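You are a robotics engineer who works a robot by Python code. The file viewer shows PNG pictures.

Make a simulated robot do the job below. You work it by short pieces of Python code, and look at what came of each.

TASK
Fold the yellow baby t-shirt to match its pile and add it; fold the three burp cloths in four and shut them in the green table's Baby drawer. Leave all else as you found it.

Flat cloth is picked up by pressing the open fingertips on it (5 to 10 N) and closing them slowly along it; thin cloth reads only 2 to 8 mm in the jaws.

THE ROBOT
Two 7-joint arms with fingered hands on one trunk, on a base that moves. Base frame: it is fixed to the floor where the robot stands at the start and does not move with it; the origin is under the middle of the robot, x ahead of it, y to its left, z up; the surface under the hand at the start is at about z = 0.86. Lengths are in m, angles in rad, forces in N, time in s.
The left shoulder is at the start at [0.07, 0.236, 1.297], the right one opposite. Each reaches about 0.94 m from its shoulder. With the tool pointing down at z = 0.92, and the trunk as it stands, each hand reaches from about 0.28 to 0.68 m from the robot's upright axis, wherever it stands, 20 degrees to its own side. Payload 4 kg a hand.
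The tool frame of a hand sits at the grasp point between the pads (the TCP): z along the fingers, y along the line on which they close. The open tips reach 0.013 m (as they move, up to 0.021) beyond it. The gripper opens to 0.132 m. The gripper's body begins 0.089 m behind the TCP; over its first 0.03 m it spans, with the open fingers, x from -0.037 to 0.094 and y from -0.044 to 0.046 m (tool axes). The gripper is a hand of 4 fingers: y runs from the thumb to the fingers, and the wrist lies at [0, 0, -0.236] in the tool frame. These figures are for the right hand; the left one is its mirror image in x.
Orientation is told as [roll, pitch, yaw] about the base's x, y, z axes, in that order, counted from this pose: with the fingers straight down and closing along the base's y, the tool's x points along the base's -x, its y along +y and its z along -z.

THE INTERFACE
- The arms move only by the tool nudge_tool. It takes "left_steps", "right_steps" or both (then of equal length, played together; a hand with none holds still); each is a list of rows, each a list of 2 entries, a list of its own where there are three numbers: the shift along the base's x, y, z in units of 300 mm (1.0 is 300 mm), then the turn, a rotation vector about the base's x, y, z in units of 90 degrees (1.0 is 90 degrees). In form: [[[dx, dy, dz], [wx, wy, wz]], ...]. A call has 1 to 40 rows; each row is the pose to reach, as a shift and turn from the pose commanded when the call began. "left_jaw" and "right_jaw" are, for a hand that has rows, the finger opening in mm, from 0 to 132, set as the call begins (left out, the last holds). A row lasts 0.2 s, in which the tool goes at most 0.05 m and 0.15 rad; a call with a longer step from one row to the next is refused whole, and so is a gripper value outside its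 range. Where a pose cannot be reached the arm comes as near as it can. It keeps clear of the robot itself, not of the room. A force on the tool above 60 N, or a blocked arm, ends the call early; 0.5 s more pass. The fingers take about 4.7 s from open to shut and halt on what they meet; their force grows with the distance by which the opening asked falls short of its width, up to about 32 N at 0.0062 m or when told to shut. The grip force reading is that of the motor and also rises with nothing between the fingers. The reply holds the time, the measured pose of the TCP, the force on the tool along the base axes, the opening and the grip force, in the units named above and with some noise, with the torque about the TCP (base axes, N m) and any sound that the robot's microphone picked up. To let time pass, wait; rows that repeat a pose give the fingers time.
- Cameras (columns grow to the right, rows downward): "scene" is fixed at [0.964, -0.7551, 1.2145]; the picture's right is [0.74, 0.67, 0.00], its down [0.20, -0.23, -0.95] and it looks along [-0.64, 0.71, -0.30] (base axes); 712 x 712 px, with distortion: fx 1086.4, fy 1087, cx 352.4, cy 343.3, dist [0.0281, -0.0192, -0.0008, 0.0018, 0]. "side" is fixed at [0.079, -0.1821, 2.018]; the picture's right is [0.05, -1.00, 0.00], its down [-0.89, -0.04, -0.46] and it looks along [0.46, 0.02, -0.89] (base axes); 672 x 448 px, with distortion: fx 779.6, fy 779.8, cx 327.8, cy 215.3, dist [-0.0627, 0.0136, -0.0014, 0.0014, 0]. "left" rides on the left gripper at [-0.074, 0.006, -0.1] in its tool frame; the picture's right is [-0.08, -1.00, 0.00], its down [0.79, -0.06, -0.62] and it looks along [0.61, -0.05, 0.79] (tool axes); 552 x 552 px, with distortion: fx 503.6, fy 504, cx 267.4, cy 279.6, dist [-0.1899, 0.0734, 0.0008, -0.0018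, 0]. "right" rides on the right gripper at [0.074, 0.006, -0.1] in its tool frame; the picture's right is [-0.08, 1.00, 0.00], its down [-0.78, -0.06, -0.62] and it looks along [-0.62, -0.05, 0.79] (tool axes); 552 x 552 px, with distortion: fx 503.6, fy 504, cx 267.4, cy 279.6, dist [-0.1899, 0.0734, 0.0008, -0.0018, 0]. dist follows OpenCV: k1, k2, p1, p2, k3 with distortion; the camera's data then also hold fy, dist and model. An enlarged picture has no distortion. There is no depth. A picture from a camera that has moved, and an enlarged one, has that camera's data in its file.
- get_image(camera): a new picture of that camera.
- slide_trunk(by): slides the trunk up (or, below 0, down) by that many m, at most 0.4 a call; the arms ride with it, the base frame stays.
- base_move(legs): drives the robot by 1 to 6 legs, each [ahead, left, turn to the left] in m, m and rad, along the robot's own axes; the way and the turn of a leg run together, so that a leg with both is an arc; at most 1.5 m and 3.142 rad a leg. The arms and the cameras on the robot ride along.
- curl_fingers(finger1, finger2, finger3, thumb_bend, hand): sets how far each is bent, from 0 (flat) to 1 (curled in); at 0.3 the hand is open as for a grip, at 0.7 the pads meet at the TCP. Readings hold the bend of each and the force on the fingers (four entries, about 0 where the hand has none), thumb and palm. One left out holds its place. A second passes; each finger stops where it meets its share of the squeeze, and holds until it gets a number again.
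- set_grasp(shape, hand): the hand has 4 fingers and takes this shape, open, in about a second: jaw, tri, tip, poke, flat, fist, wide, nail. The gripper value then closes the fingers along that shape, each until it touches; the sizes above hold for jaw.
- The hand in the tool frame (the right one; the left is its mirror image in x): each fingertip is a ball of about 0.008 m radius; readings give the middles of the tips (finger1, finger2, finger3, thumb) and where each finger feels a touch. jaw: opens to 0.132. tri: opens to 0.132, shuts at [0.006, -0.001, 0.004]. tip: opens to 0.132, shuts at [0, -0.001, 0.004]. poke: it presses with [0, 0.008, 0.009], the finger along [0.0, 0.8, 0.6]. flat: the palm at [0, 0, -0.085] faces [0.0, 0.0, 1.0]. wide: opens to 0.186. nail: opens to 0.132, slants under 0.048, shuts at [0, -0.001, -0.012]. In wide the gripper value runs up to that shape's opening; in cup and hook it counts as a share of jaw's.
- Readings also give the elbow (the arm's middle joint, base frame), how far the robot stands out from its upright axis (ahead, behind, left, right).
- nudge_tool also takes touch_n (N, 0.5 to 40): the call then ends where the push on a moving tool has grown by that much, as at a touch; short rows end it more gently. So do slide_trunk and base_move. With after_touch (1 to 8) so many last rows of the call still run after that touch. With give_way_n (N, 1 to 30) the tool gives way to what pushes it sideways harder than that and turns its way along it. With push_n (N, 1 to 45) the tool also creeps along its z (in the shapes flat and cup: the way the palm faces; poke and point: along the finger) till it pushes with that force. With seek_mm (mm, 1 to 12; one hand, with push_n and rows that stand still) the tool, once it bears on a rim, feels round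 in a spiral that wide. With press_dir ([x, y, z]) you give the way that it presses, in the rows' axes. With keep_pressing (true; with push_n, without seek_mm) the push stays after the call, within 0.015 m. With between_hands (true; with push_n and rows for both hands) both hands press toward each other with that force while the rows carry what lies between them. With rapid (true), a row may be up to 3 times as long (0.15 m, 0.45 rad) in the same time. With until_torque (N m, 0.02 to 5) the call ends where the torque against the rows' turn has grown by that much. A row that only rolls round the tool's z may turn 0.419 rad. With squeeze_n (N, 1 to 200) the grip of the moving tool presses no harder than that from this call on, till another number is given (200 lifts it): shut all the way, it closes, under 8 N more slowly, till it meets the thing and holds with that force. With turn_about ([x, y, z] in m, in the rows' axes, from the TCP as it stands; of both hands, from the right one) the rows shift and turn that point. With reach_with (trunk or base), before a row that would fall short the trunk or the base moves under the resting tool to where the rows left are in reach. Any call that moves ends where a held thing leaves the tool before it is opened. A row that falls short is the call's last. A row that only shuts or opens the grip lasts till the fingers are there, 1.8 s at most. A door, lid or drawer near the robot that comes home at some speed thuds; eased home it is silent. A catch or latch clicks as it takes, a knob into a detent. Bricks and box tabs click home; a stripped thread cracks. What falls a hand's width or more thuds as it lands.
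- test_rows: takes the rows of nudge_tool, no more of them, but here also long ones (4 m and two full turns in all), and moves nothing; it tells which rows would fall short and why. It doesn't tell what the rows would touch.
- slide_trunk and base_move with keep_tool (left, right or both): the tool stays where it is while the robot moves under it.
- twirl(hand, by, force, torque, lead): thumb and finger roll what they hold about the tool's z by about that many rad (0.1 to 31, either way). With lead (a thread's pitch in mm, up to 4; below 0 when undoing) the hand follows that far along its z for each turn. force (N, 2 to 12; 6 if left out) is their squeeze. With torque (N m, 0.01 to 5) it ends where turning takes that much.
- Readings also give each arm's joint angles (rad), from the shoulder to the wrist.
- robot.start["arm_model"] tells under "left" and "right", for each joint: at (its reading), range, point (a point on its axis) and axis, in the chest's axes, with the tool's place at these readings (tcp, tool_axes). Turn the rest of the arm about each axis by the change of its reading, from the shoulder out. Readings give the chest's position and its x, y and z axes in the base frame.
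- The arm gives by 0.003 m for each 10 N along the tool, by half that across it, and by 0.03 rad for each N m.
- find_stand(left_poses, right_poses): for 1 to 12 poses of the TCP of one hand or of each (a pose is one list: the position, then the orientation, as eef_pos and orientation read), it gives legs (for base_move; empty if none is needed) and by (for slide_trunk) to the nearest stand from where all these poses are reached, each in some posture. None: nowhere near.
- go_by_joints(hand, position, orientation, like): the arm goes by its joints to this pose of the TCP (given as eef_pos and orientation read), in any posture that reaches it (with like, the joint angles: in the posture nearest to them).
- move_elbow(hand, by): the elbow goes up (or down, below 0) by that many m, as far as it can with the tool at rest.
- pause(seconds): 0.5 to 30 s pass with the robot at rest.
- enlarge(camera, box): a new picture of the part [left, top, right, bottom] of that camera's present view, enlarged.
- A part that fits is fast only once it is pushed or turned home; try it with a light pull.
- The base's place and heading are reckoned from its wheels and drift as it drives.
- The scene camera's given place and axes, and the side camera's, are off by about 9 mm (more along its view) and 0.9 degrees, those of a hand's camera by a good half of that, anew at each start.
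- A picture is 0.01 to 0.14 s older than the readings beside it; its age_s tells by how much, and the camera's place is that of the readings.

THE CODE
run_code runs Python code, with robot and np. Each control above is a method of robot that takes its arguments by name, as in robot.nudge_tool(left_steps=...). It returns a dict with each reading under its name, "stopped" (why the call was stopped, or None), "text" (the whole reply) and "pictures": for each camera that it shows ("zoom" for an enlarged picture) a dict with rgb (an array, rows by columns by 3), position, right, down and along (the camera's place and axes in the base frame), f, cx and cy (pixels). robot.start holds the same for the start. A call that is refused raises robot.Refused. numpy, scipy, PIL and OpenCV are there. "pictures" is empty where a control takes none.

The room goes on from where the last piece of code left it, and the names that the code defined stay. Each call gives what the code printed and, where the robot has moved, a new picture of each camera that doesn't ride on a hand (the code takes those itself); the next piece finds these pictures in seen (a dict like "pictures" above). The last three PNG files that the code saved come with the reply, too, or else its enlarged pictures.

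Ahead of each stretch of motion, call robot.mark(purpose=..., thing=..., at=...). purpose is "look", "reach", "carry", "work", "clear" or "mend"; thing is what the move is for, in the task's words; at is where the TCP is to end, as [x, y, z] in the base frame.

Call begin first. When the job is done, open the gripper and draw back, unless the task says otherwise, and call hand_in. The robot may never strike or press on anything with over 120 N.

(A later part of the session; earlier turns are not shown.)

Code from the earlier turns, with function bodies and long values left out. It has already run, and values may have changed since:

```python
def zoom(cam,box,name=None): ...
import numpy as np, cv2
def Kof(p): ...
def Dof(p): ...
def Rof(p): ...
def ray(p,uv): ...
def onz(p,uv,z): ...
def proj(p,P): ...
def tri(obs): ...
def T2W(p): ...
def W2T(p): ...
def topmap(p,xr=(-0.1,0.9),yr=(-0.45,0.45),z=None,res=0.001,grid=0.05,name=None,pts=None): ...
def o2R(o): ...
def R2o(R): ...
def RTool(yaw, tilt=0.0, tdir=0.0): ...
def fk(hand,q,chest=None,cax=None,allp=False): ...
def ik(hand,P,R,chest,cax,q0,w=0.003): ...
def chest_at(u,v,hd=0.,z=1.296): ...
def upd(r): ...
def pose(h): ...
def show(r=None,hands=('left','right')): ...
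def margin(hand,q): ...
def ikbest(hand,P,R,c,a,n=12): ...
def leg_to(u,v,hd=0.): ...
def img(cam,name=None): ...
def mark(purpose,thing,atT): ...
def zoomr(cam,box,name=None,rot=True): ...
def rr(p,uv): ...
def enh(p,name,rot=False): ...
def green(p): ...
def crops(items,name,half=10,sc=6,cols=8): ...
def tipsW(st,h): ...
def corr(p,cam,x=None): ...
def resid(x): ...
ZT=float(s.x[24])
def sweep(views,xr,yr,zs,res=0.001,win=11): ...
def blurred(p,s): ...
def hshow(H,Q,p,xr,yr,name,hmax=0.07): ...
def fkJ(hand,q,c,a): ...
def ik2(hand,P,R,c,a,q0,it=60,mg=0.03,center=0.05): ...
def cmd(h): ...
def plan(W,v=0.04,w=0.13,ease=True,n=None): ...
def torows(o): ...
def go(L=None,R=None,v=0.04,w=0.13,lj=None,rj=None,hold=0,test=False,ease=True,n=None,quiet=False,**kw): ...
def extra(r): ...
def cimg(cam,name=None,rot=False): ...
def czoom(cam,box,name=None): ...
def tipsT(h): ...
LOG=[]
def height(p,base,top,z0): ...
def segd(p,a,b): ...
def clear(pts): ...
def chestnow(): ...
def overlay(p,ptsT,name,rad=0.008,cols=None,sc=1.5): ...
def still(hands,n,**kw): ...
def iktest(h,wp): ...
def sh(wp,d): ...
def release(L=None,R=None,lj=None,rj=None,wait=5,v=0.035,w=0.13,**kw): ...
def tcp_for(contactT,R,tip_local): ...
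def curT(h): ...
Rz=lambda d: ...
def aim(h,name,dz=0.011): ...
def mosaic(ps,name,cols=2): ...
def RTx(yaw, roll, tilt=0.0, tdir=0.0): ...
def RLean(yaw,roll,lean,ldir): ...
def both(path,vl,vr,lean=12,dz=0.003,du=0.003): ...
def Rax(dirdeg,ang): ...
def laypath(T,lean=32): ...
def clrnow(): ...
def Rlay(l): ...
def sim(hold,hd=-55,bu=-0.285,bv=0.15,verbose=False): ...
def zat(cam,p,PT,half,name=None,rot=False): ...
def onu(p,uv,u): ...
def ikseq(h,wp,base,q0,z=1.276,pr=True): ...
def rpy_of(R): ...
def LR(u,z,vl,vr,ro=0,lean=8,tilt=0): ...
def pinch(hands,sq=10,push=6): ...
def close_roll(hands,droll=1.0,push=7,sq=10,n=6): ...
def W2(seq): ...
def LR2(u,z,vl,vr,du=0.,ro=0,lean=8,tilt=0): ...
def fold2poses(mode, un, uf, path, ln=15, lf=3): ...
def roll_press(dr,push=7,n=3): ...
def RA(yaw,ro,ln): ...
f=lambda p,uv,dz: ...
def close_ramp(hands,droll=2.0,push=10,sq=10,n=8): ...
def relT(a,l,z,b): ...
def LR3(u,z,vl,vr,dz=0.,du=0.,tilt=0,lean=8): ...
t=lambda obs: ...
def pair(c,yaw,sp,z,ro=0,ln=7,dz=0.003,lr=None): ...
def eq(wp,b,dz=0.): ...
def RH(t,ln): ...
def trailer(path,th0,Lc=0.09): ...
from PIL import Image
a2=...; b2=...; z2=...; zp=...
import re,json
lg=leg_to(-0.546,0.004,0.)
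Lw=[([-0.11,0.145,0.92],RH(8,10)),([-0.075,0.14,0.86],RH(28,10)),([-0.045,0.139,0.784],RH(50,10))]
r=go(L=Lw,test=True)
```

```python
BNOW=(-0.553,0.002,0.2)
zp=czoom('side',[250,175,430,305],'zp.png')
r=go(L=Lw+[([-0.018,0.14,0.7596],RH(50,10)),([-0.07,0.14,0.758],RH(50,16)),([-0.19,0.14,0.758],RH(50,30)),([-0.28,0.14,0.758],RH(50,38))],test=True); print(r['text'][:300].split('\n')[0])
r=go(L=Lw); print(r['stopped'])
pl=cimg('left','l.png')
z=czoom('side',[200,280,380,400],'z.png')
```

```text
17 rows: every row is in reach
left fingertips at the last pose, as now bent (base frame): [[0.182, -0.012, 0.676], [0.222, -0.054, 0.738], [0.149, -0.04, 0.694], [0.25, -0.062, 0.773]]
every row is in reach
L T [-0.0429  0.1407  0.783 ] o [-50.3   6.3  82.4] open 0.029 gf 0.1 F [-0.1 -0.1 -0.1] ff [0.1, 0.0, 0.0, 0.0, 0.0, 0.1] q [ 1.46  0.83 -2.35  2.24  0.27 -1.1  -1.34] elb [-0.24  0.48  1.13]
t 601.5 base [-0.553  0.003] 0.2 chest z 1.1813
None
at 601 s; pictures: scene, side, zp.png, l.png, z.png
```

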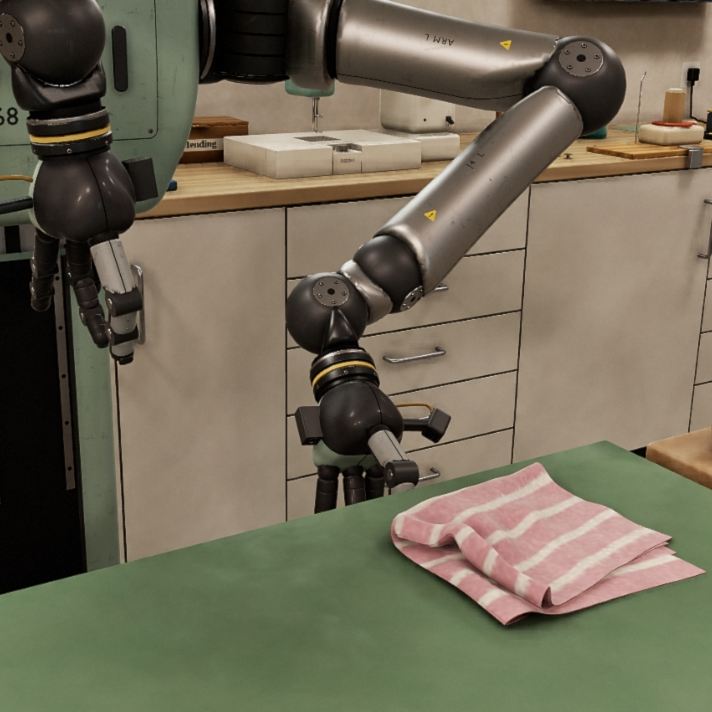

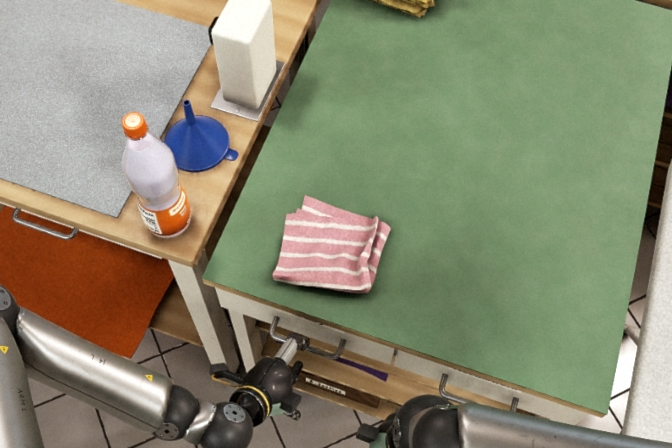

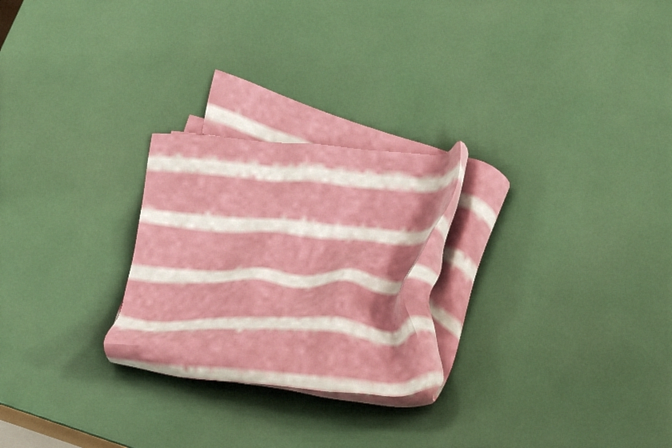

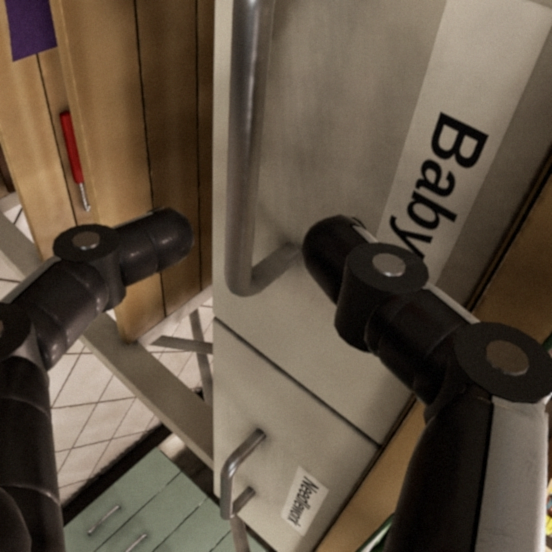

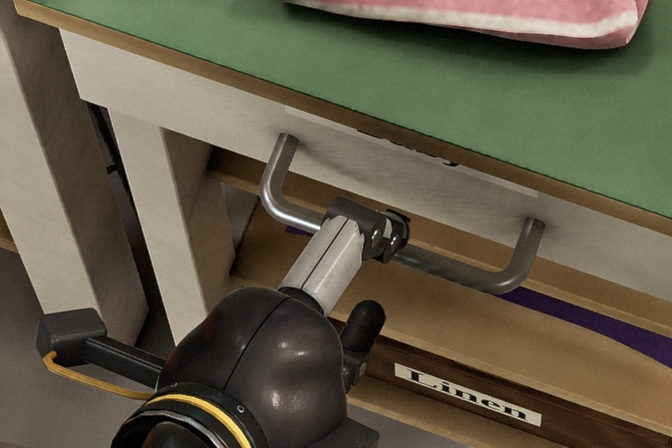

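```python
mark('work','Baby drawer',[-0.016,0.14,0.758])
r=go(L=[([-0.0185,0.14,0.760],RH(50,10))],v=0.012); print(r['stopped'])
r=release(L=[([-0.015,0.1398,0.757],RH(50,10))],lj=0,wait=5,v=0.002,squeeze_n=25); print(r['stopped'])
pl=cimg('left','l.png')
for uv in [(108,358),(200,378),(270,390),(340,400),(432,405)]: print(f(zp,uv,0.01))
```

```text
L T [-0.0183  0.1393  0.76  ] o [-50.6   6.5  82.3] open 0.029 gf 0.1 F [ 0.1 -0.2  0. ] ff [0.0, 0.0, 0.1, 0.1, 0.0, 0.1] q [ 1.32  0.85 -2.21  2.13  0.24 -1.03 -1.39] elb [-0.25  0.48  1.1 ]
t 602.8 base [-0.553  0.003] 0.2 chest z 1.1803
None
STOPPED: stopped in row 5 (left hand): the held thing left the tool; the commanded pose is now the measured one
L T [-0.0181  0.1397  0.7602] o [-50.7   6.5  82.3] open 0.0 gf 24.9 F [ 0.4  0.7 -2.3] ff [0.0, 3.1, 0.0, 0.1, 0.0, 0.0] q [ 1.32  0.85 -2.21  2.13  0.25 -1.03 -1.39] elb [-0.25  0.48  1.1 ]
t 605.2 base [-0.553  0.003] 0.2 chest z 1.1804
left joints allow a turn about the tool's z of: [1.92, -6.109]
stopped in row 5 (left hand): the held thing left the tool; the commanded pose is now the measured one
stopped in row 5 (left hand): the held thing left the tool; the commanded pose is now the measured one
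[0.039 0.212]
[0.043 0.169]
[0.049 0.136]
[0.055 0.104]
[0.066 0.063]
at 605 s; pictures: scene, side, l.png
```

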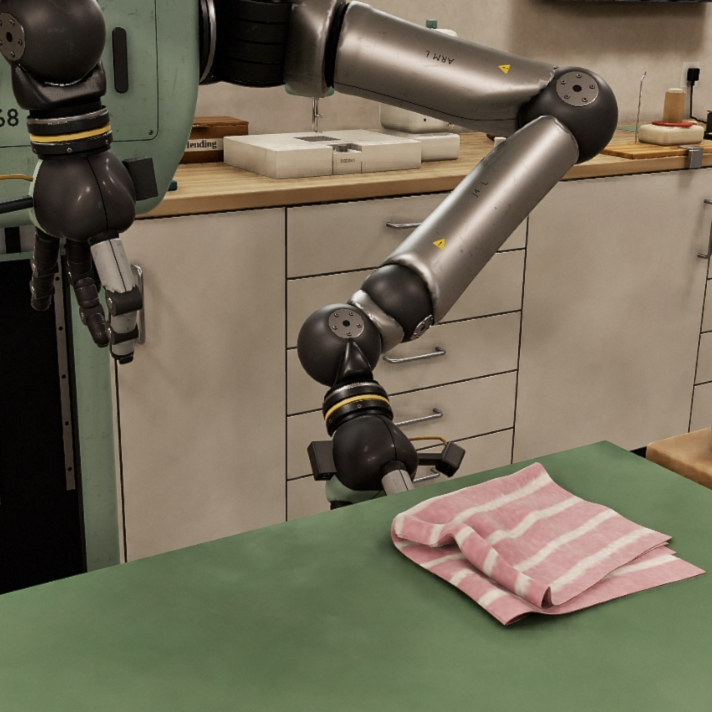

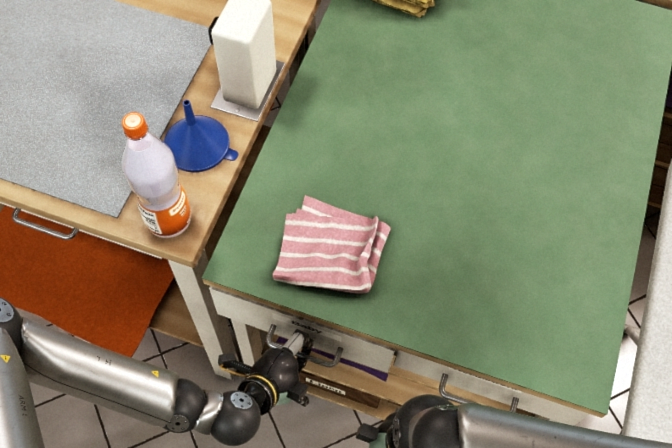

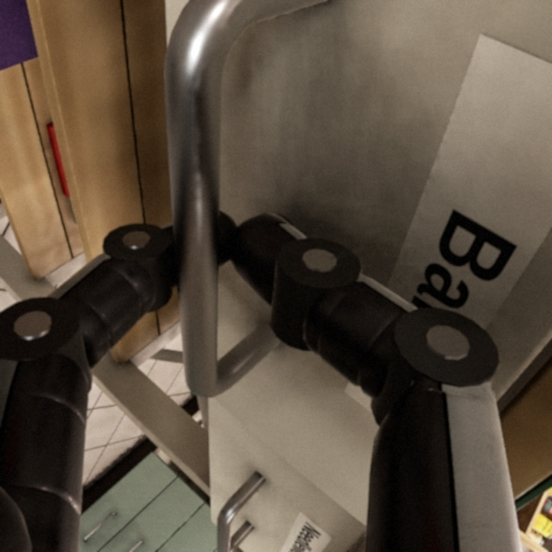

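```python
Lw=[([-0.07,0.14,0.758],RH(50,16)),([-0.19,0.14,0.758],RH(50,30)),([-0.283,0.14,0.758],RH(50,38))]
Rw=[([-0.14,-0.035,0.955],RA(92,0,-8)),([-0.03,0.04,0.95],RA(96,0,-7)),([0.052,0.137,0.912],RA(100,0,-6.5))]
r=go(L=Lw,R=Rw,test=True,v=0.022); print(r['text'][:300].split('\n')[0])
if 'every row' in r['text'][:60]:
    r=go(L=Lw,R=Rw,v=0.022); print(r['stopped'])
    pr=aim('right','r.png',dz=0.008)
    z=czoom('side',[150,270,420,448],'z.png')
    z2=czoom('scene',[330,360,712,700],'z2.png')
```

```text
17 rows: every row is in reach
left fingertips at the last pose, as now bent (base frame): [[0.179, -0.014, 0.677], [0.225, -0.057, 0.747], [0.147, -0.042, 0.695], [0.233, -0.057, 0.761]]
right fingertips at the last pose, as now bent (base frame): [[0.445, -0.166, 0.921], [0.528, -0.151, 0.907], [0.45, -0.121, 0.927], [0.573, -0.156, 0.909]]
every row is in reach
L T [-0.2822  0.1403  0.757 ] o [-56.3  23.4  59.2] open 0.0 gf 25.2 F [ 2.8 -1.4 -0.3] ff [0.0, 0.1, 0.0, 0.0, 0.0, 0.1] q [ 0.54  1.31 -2.15  2.4   0.78 -0.17 -2.27] elb [-0.44  0.56  1.07]
R T [0.0526 0.1372 0.9119] o [  0.2  -6.4 100.3] open 0.0294 gf 0.0 F [0.4 0.4 0.1] ff [0.0, 0.0, 0.0, 0.1, 0.0, 0.0] q [ 1.95 -0.34 -2.3   0.91 -0.89  0.83 -0.3 ] elb [-0.18 -0.1   1.28]
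t 609.1 base [-0.553  0.003] 0.2 chest z 1.1805
None
at 609 s; pictures: scene, side, r.png, z.png, z2.png
```

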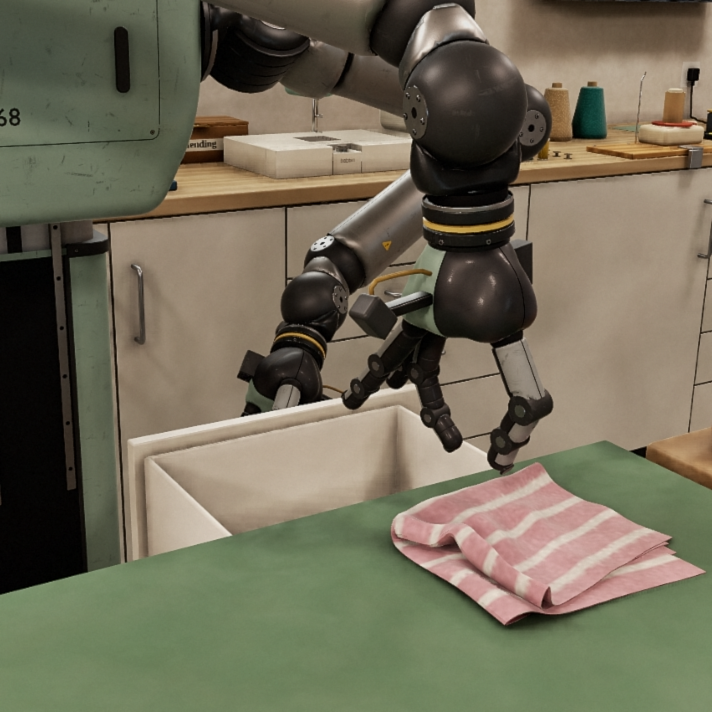

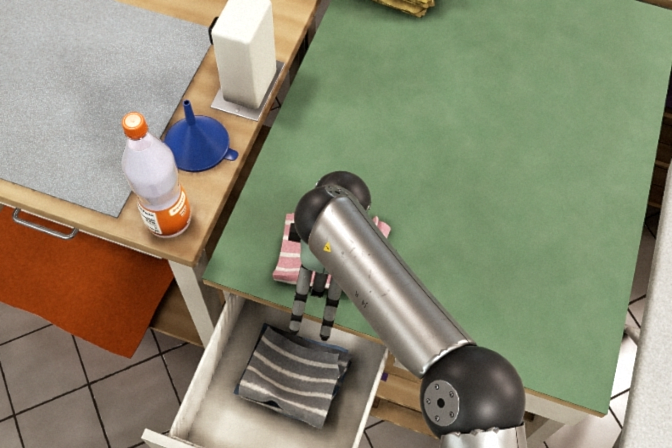

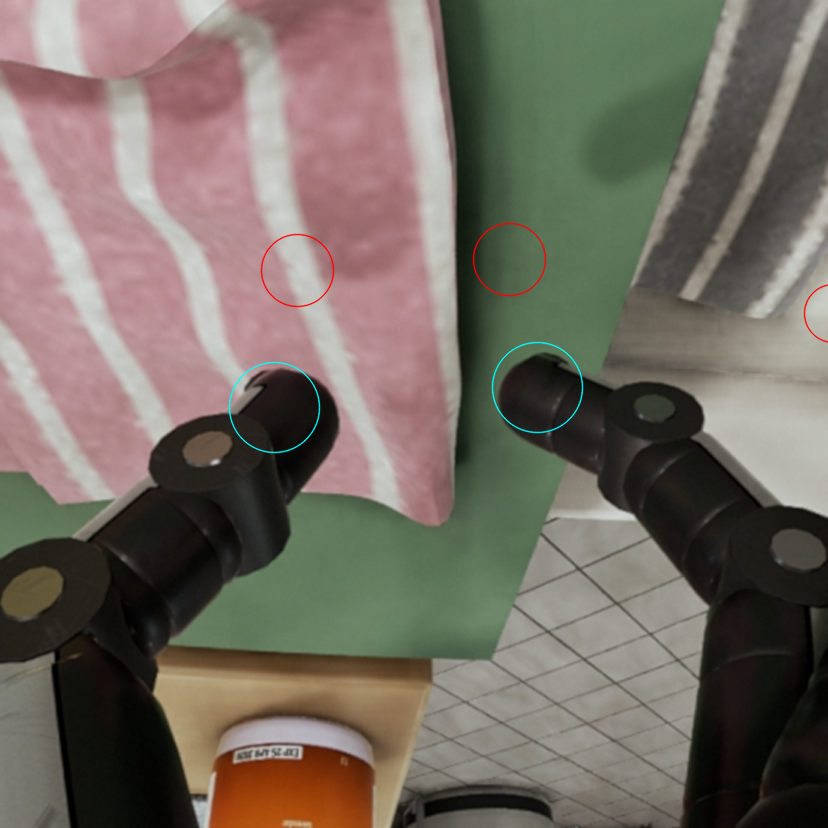

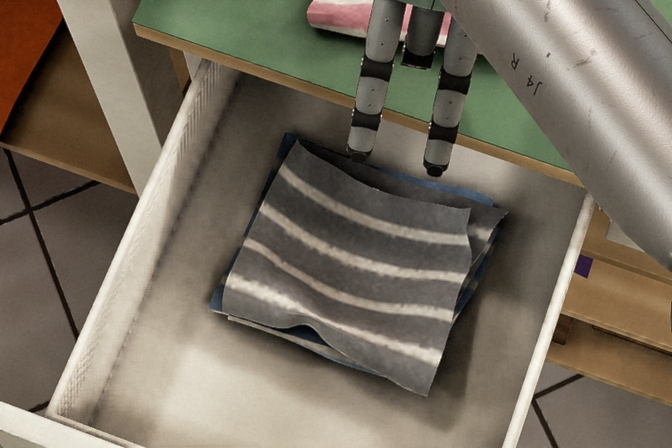

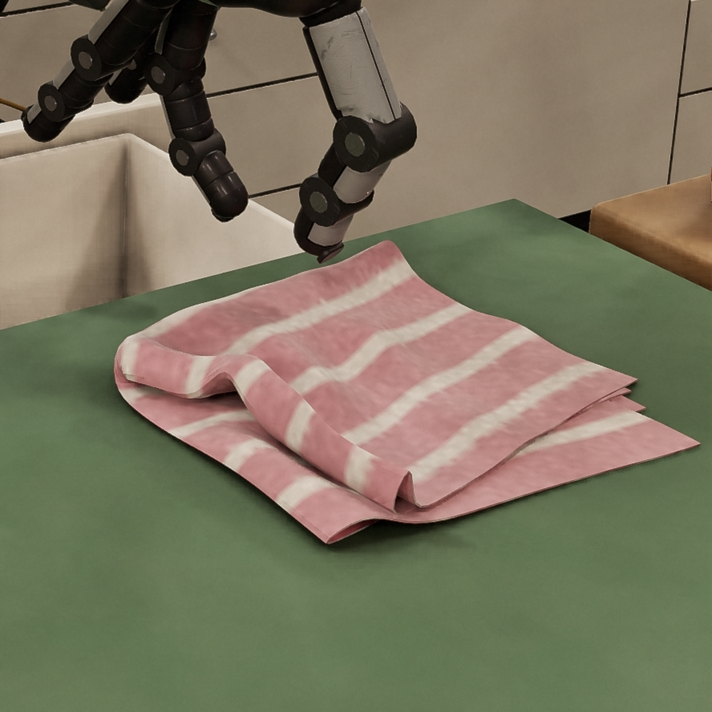

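```python
mark('reach','pink burp cloth',[0.05,0.136,0.872])
wp=[([0.05,0.136,0.876],RA(100,0,-7))]
wpP=[([0.045,0.136,0.883],RA(99,0,-7)),([0.0,0.14,0.883],RA(95,0,-6)),([-0.035,0.143,0.876],RA(93,0,-5)),([-0.064,0.145,0.856],RA(92,0,-4)),([-0.082,0.146,0.83],RA(92,0,-3)),([-0.096,0.147,0.805],RA(92,0,-3)),([-0.108,0.147,0.79],RA(92,0,-3)),([-0.118,0.147,0.783],RA(92,0,-3))]
r=go(R=wp+wpP,test=True,v=0.02); print(r['text'][:300].split('\n')[0])
if 'every row' in r['text'][:60]:
    r=go(R=wp,v=0.015)
    r=still(['right'],4,push_n=8)
    a=cimg('right')
    r=close_ramp(['right'],droll=0.5,push=7,sq=12,n=8)
    b=cimg('right'); Image.fromarray(np.hstack([a['rgb'],b['rgb']])).save('m.png')
    z2=czoom('scene',[330,360,712,700],'z2.png')
```

```text
15 rows: every row is in reach
right fingertips at the last pose, as now bent (base frame): [[0.284, -0.092, 0.794], [0.368, -0.09, 0.778], [0.295, -0.047, 0.796], [0.412, -0.102, 0.78]]
every row is in reach
R T [0.0494 0.1354 0.8765] o [-0.2 -6.7 99.8] open 0.0294 gf 0.1 F [ 0.   0.5 -0.1] ff [0.0, 0.1, 0.0, 0.0, 0.1, 0.1] q [ 1.88 -0.31 -2.26  0.93 -0.92  0.73 -0.32] elb [-0.17 -0.1   1.26]
t 611.0 base [-0.553  0.003] 0.2 chest z 1.1796
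R T [0.0513 0.1366 0.8723] o [-0.5 -7.  99.6] open 0.029 gf 0.1 F [ 1.2 -0.7  9. ] ff [0.0, 0.5, 0.0, 0.1, 0.0, 0.0] q [ 1.86 -0.32 -2.27  0.92 -0.91  0.72 -0.32] elb [-0.17 -0.1   1.25]
t 612.4 base [-0.553  0.002] 0.2 chest z 1.1795
right joints allow a turn about the tool's z of: [3.84, -2.967]
R T [0.0503 0.1369 0.8725] o [ 0.1 -7.  99.6] open 0.004 gf 11.8 F [-0.   0.5  5.5] ff [0.0, 0.1, 0.0, 0.0, 0.0, 0.0] q [ 1.86 -0.32 -2.27  0.9  -0.91  0.74 -0.33] elb [-0.17 -0.1   1.25]
t 614.5 base [-0.553  0.003] 0.2 chest z 1.1795
at 614 s; pictures: scene, side, m.png, z2.png
```

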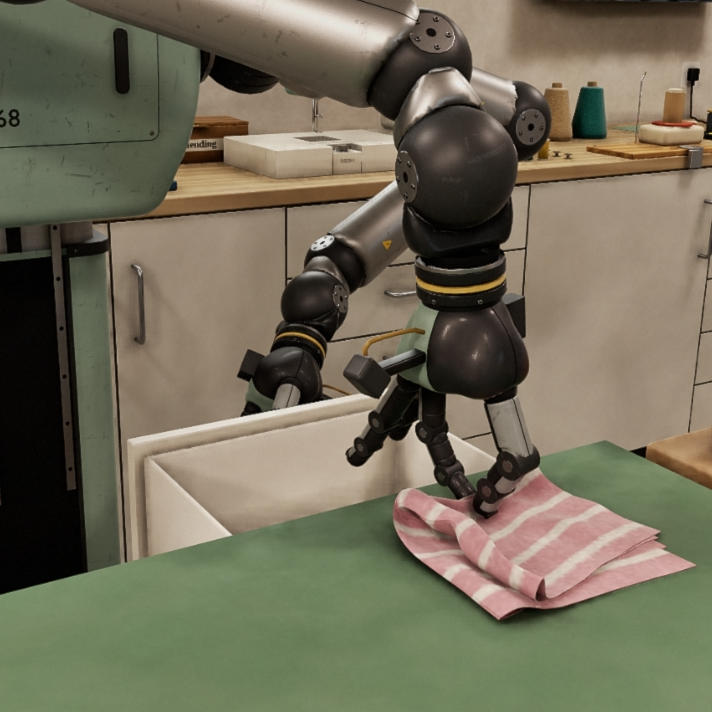

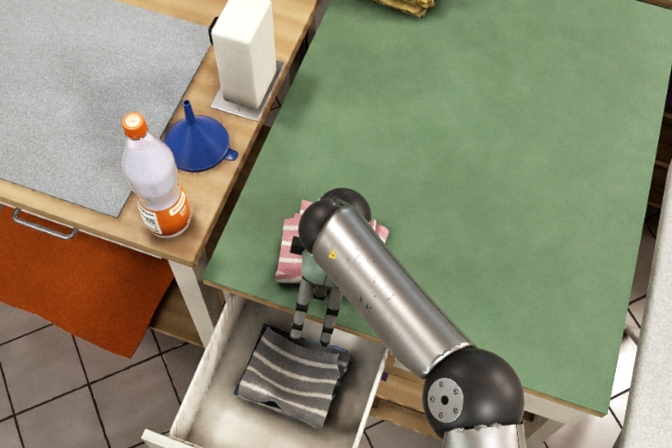

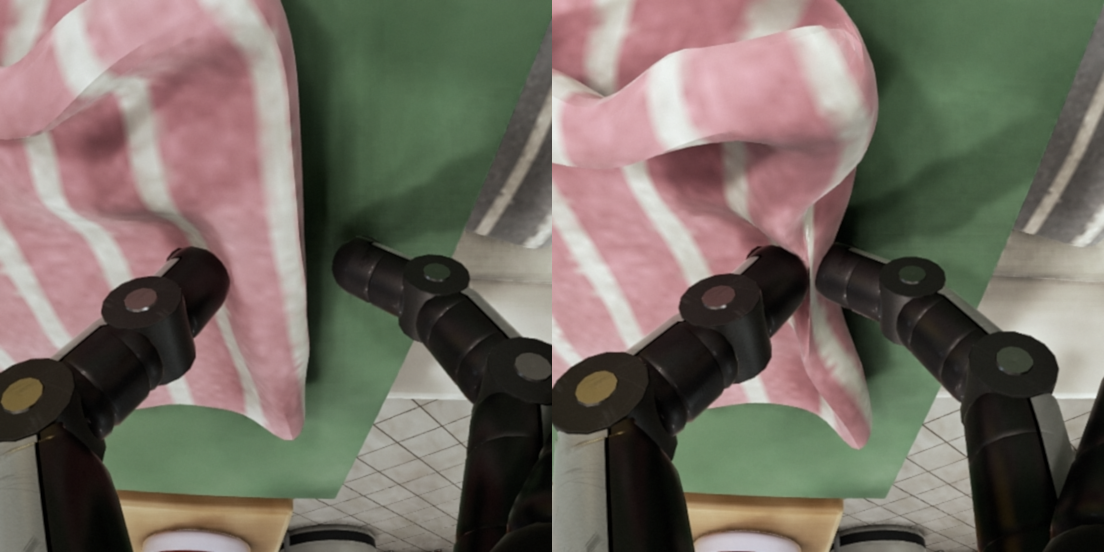

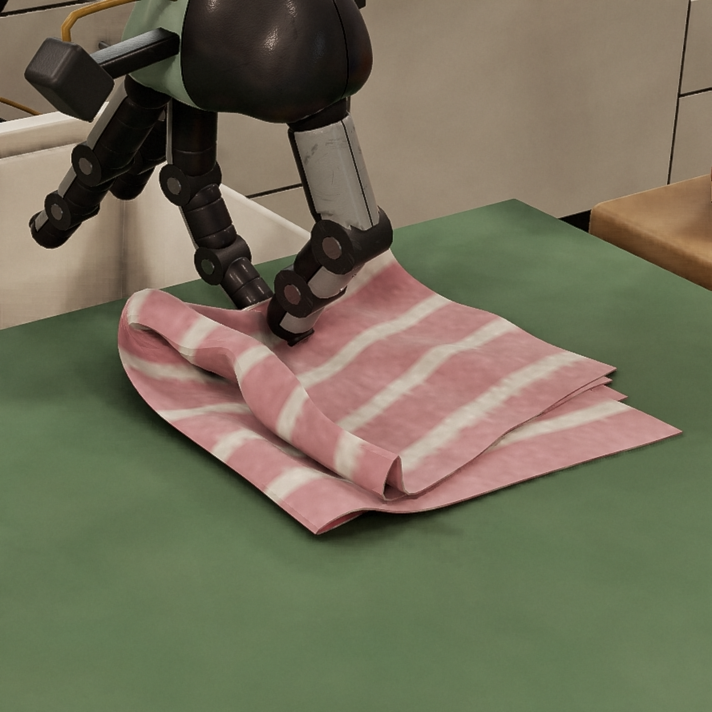

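```python
mark('carry','pink burp cloth',[-0.118,0.147,0.783])
r=go(R=wpP[:2],v=0.014); print(r['stopped'])
b=cimg('right','r.png'); z2=czoom('scene',[300,360,682,700],'z2.png')
```

```text
R T [-0.0009  0.1401  0.8818] o [ 0.1 -6.2 95.5] open 0.0026 gf 6.0 F [ 0.1  0.3 -0.2] ff [0.1, 0.0, 0.0, 0.0, 0.0, 0.1] q [ 1.92 -0.23 -2.11  1.18 -0.98  0.56 -0.15] elb [-0.16 -0.13  1.28]
t 616.1 base [-0.553  0.003] 0.2 chest z 1.1795
None
at 616 s; pictures: scene, side, r.png, z2.png
```

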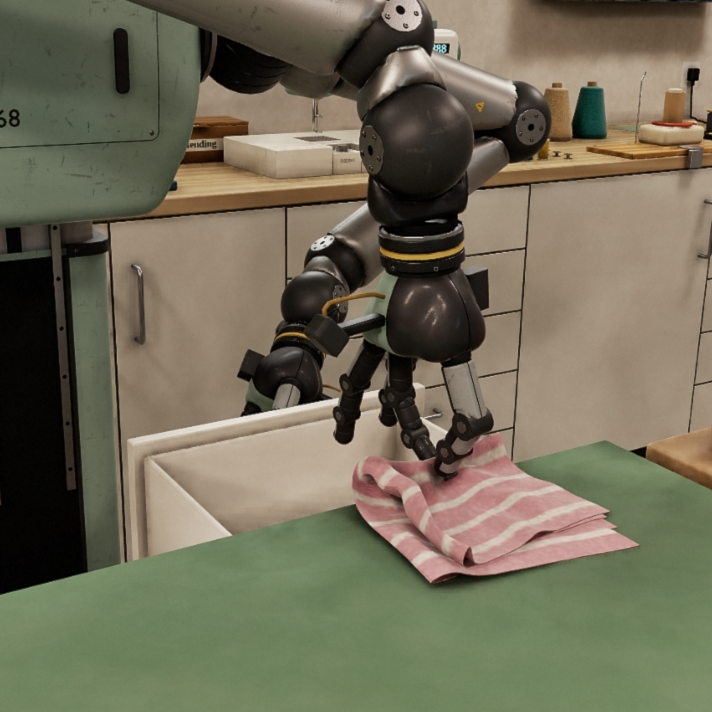

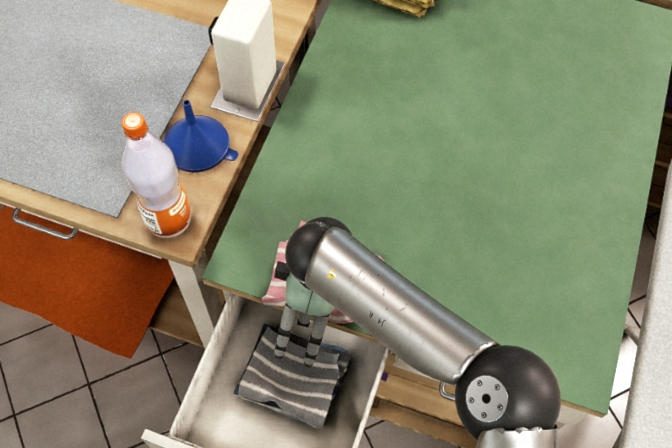

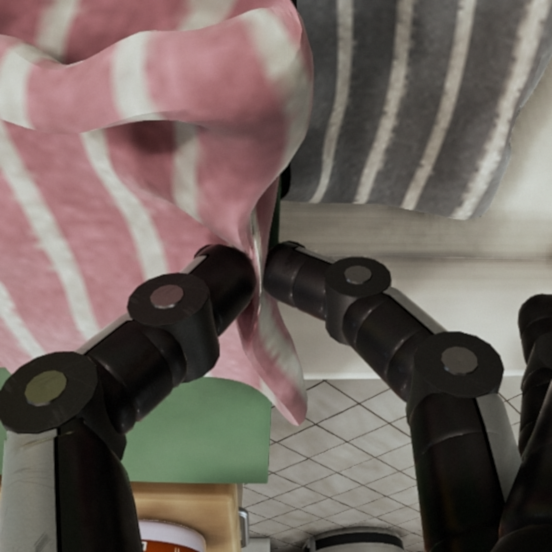

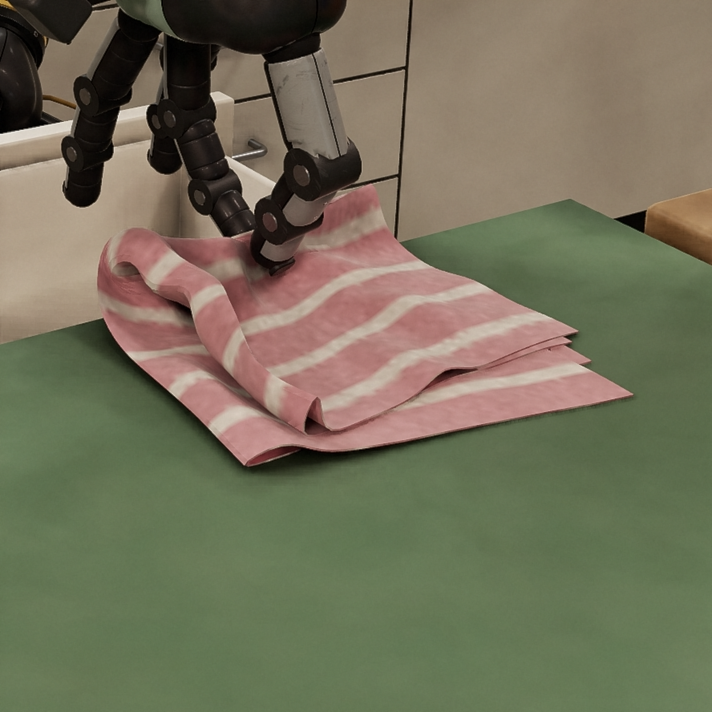

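```python
wp=[([-0.035,0.143,0.876],RA(93,0,-5)),([-0.066,0.145,0.856],RA(92,0,-4)),([-0.086,0.146,0.83],RA(92,0,-3)),([-0.101,0.147,0.805],RA(92,0,-2)),([-0.114,0.147,0.789],RA(92,0,-2)),([-0.125,0.147,0.781],RA(92,0,-2))]
r=go(R=wp,test=True,v=0.02); print(r['text'][:300].split('\n')[0])
if 'every row' in r['text'][:60]:
    r=go(R=wp,v=0.02,w=0.1); print(r['stopped'])
    b=cimg('right','r.png'); z=czoom('side',[150,270,420,448],'z.png'); z2=czoom('scene',[150,340,520,600],'z2.png')
```

```text
10 rows: every row is in reach
right fingertips at the last pose, as now bent (base frame): [[0.299, -0.095, 0.777], [0.381, -0.093, 0.776], [0.311, -0.051, 0.779], [0.398, -0.098, 0.778]]
every row is in reach
R T [-0.1242  0.146   0.7809] o [ 0.1 -2.  91.6] open 0.0026 gf 5.4 F [ 0.1  0.6 -0.1] ff [0.0, 0.0, 0.0, 0.0, 0.1, 0.0] q [ 1.78 -0.26 -2.09  1.5  -0.98  0.23  0.19] elb [-0.16 -0.12  1.23]
t 619.2 base [-0.553  0.003] 0.2 chest z 1.1795
None
at 619 s; pictures: scene, side, r.png, z.png, z2.png
```

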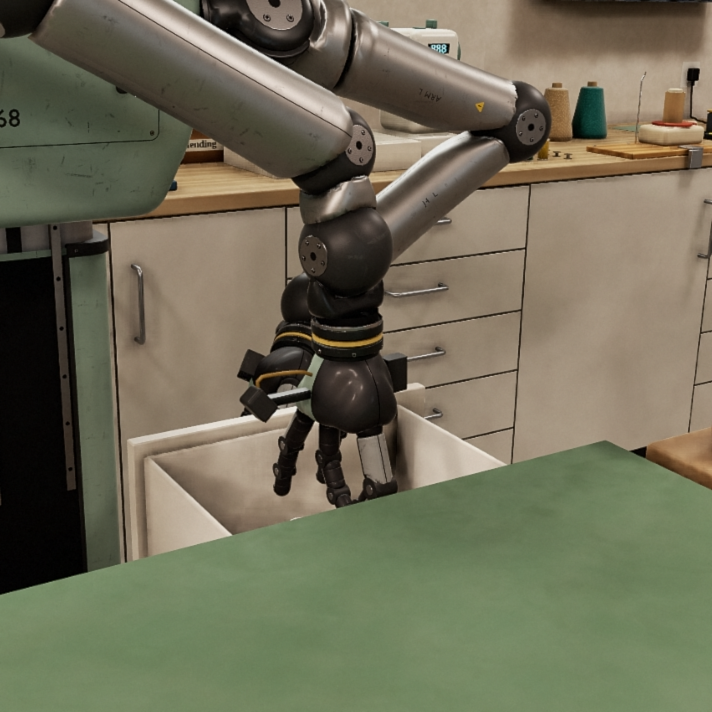

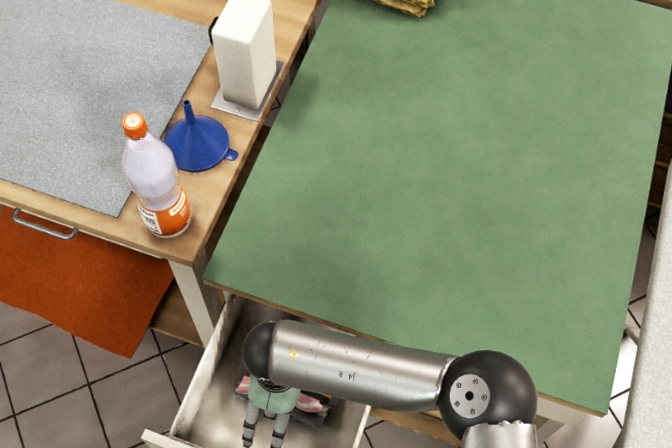

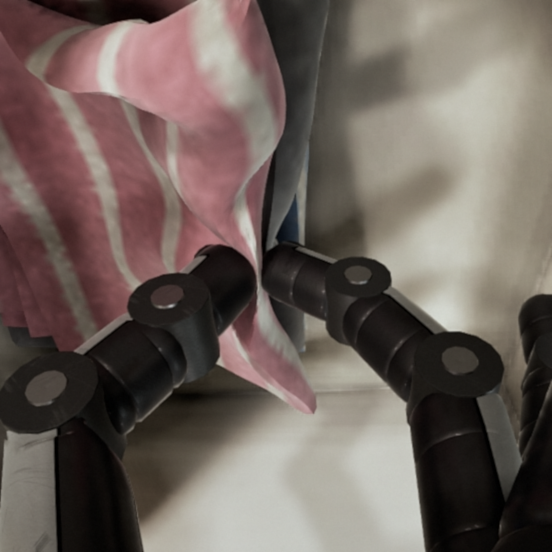

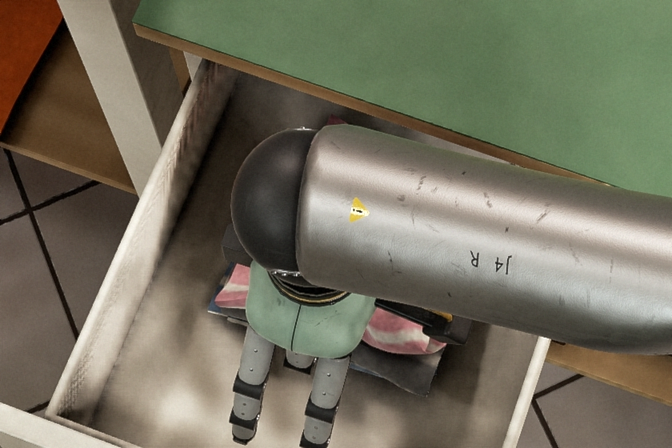

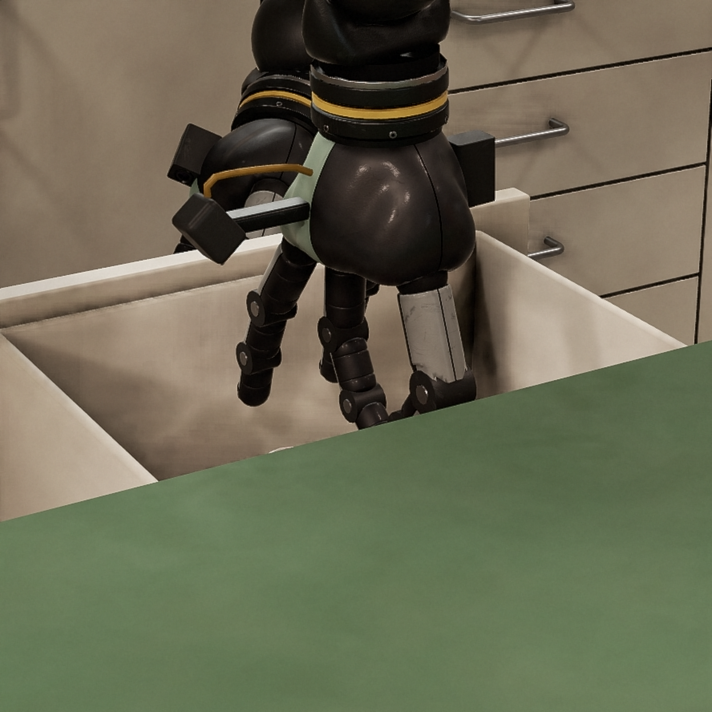

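```python
mark('clear','pink burp cloth',[-0.08,-0.15,0.98])
Rw=[([-0.13,0.146,0.80],RA(92,0,-2)),([-0.127,0.14,0.85],RA(92,0,-3)),([-0.115,0.06,0.925],RA(91,0,-5)),([-0.08,-0.15,0.98],RA(90,0,-6))]
r=go(R=Rw,test=True); print(r['text'][:300].split('\n')[0])
if 'every row' in r['text'][:60]:
    r=release(R=Rw,rj=28,wait=4); print(r['stopped'])
    z=czoom('side',[190,280,400,440],'z.png'); b=cimg('right','r.png')
```

```text
12 rows: every row is in reach
right fingertips at the last pose, as now bent (base frame): [[0.257, -0.389, 0.974], [0.338, -0.389, 0.975], [0.27, -0.345, 0.979], [0.355, -0.394, 0.977]]
every row is in reach
R T [-0.0807 -0.1501  0.9799] o [ 0.3 -5.8 90.4] open 0.0267 gf 0.0 F [ 0.1  0.7 -0.2] ff [0.0, 0.0, 0.0, 0.0, 0.0, 0.1] q [ 2.22  0.65 -2.05  2.04 -1.18  0.44 -0.2 ] elb [-0.24 -0.42  1.35]
t 623.9 base [-0.553  0.003] 0.2 chest z 1.1807
right joints allow a turn about the tool's z of: [3.142, -2.967]
None
at 624 s; pictures: scene, side, z.png, r.png
```

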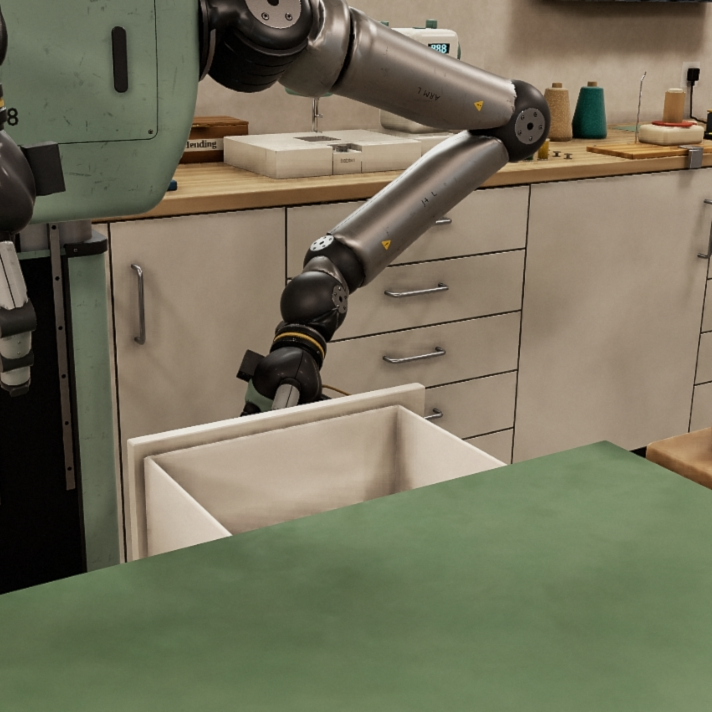

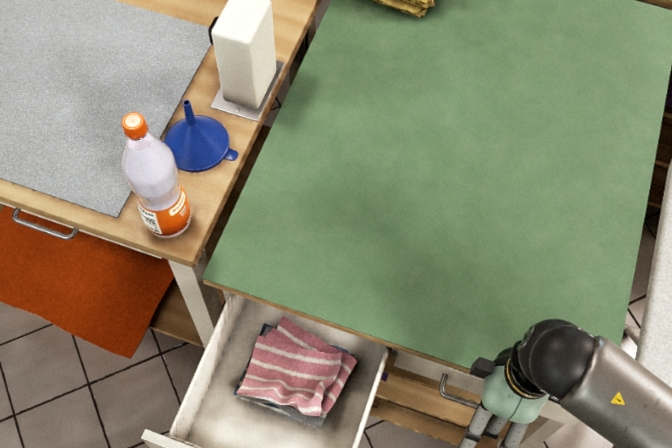

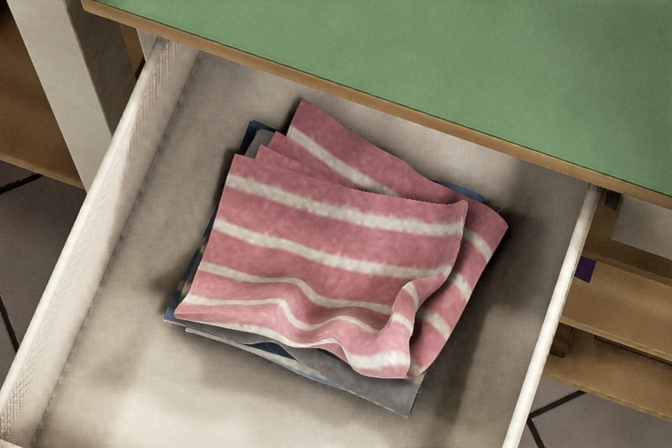

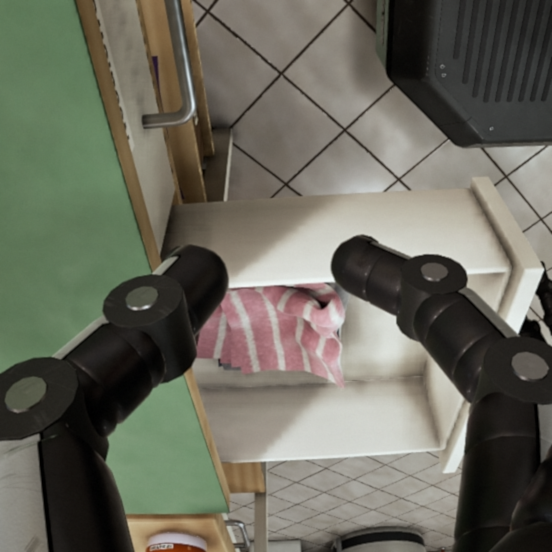

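```python
zr=czoom('right',[170,240,370,440],'zr.png')
z=czoom('side',[225,305,375,435],'z.png')
```

```text
at 624 s; pictures: zr.png, z.png
```

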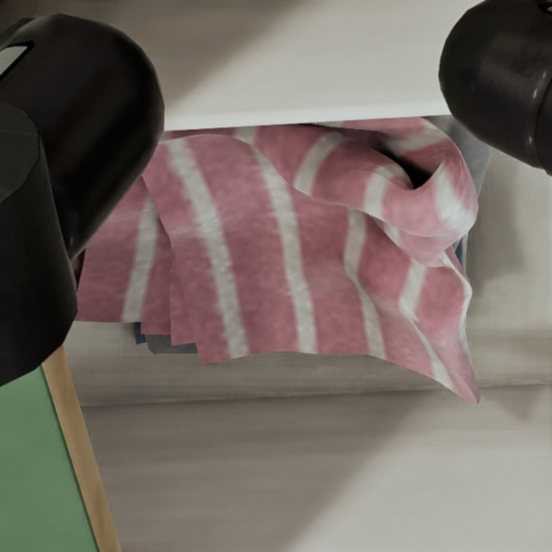

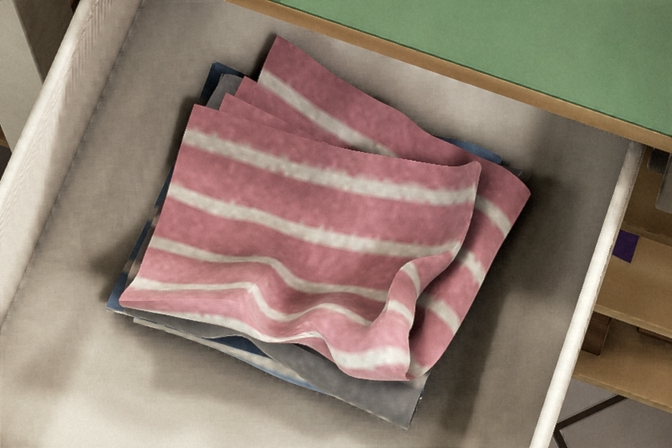

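```python
for nm,a_,b_ in [('1',(193,104),(200,362)),('2',(225,93),(170,345)),('4',(244,76),(140,334)),('3',(277,34),(72,320)),('blue',(214,62),(133,343)),('foldL',(119,302),(479,403)),('ridge mid',(254,285),(402,308)),('curl',(408,265),(303,190)),('foldR',(385,358),(455,205)),('s2 edge',(150,241),(378,358)),('s1 edge',(167,190),(308,352))]:
    print(nm,t([(z,a_),(zr,b_)]))
```

```text
1 (array([-0.024,  0.227,  0.739]), np.float64(0.003))
2 (array([-0.013,  0.213,  0.739]), np.float64(0.0028))
4 (array([-0.001,  0.208,  0.737]), np.float64(0.0031))
3 (array([0.027, 0.201, 0.733]), np.float64(0.0033))
blue (array([0.005, 0.227, 0.727]), np.float64(0.0025))
foldL (array([-0.135,  0.216,  0.773]), np.float64(0.0026))
ridge mid (array([-0.106,  0.16 ,  0.769]), np.float64(0.0028))
curl (array([-0.073,  0.094,  0.769]), np.float64(0.0032))
foldR (array([-0.121,  0.088,  0.785]), np.float64(0.003))
s2 edge (array([-0.097,  0.219,  0.748]), np.float64(0.0028))
s1 edge (array([-0.069,  0.222,  0.741]), np.float64(0.0027))
at 624 s; pictures: none, as the robot has not moved
```

```python
mark('mend','pink burp cloth',[-0.052,0.166,0.754])
Rw=[([-0.085,0.04,0.94],RA(90,0,-7)),([-0.082,0.165,0.87],RA(90,0,-8)),([-0.078,0.18,0.785],RA(90,0,-8))]
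r=go(R=Rw+[([-0.078,0.18,0.75],RA(90,0,-8)),([-0.05,0.166,0.75],RA(90,0,-8))],test=True); print(r['text'][:300].split('\n')[0])
if 'every row' in r['text'][:60]:
    r=go(R=Rw,rj=13); print(r['stopped'])
    pr=aim('right','r.png',dz=0.745+0.008-ZT)
    z2=czoom('scene',[250,330,520,600],'z2.png')
    print(np.round(tipsT('right'),3))
```

```text
14 rows: every row is in reach
right fingertips at the last pose, as now bent (base frame): [[0.354, -0.089, 0.758], [0.439, -0.089, 0.745], [0.372, -0.046, 0.762], [0.482, -0.102, 0.746]]
every row is in reach
R T [-0.0773  0.1802  0.7847] o [-0.3 -7.9 89.8] open 0.0119 gf 0.1 F [ 0.   0.5 -0.1] ff [0.0, 0.0, 0.0, 0.0, 0.0, 0.1] q [ 1.73 -0.27 -2.09  1.32 -0.91  0.26  0.1 ] elb [-0.16 -0.11  1.22]
t 626.9 base [-0.553  0.003] 0.2 chest z 1.1807
None
[[-0.18   0.156  0.794]
 [-0.092  0.181  0.779]
 [-0.173  0.203  0.793]
 [-0.062  0.18   0.782]]
at 627 s; pictures: scene, side, r.png, z2.png
```

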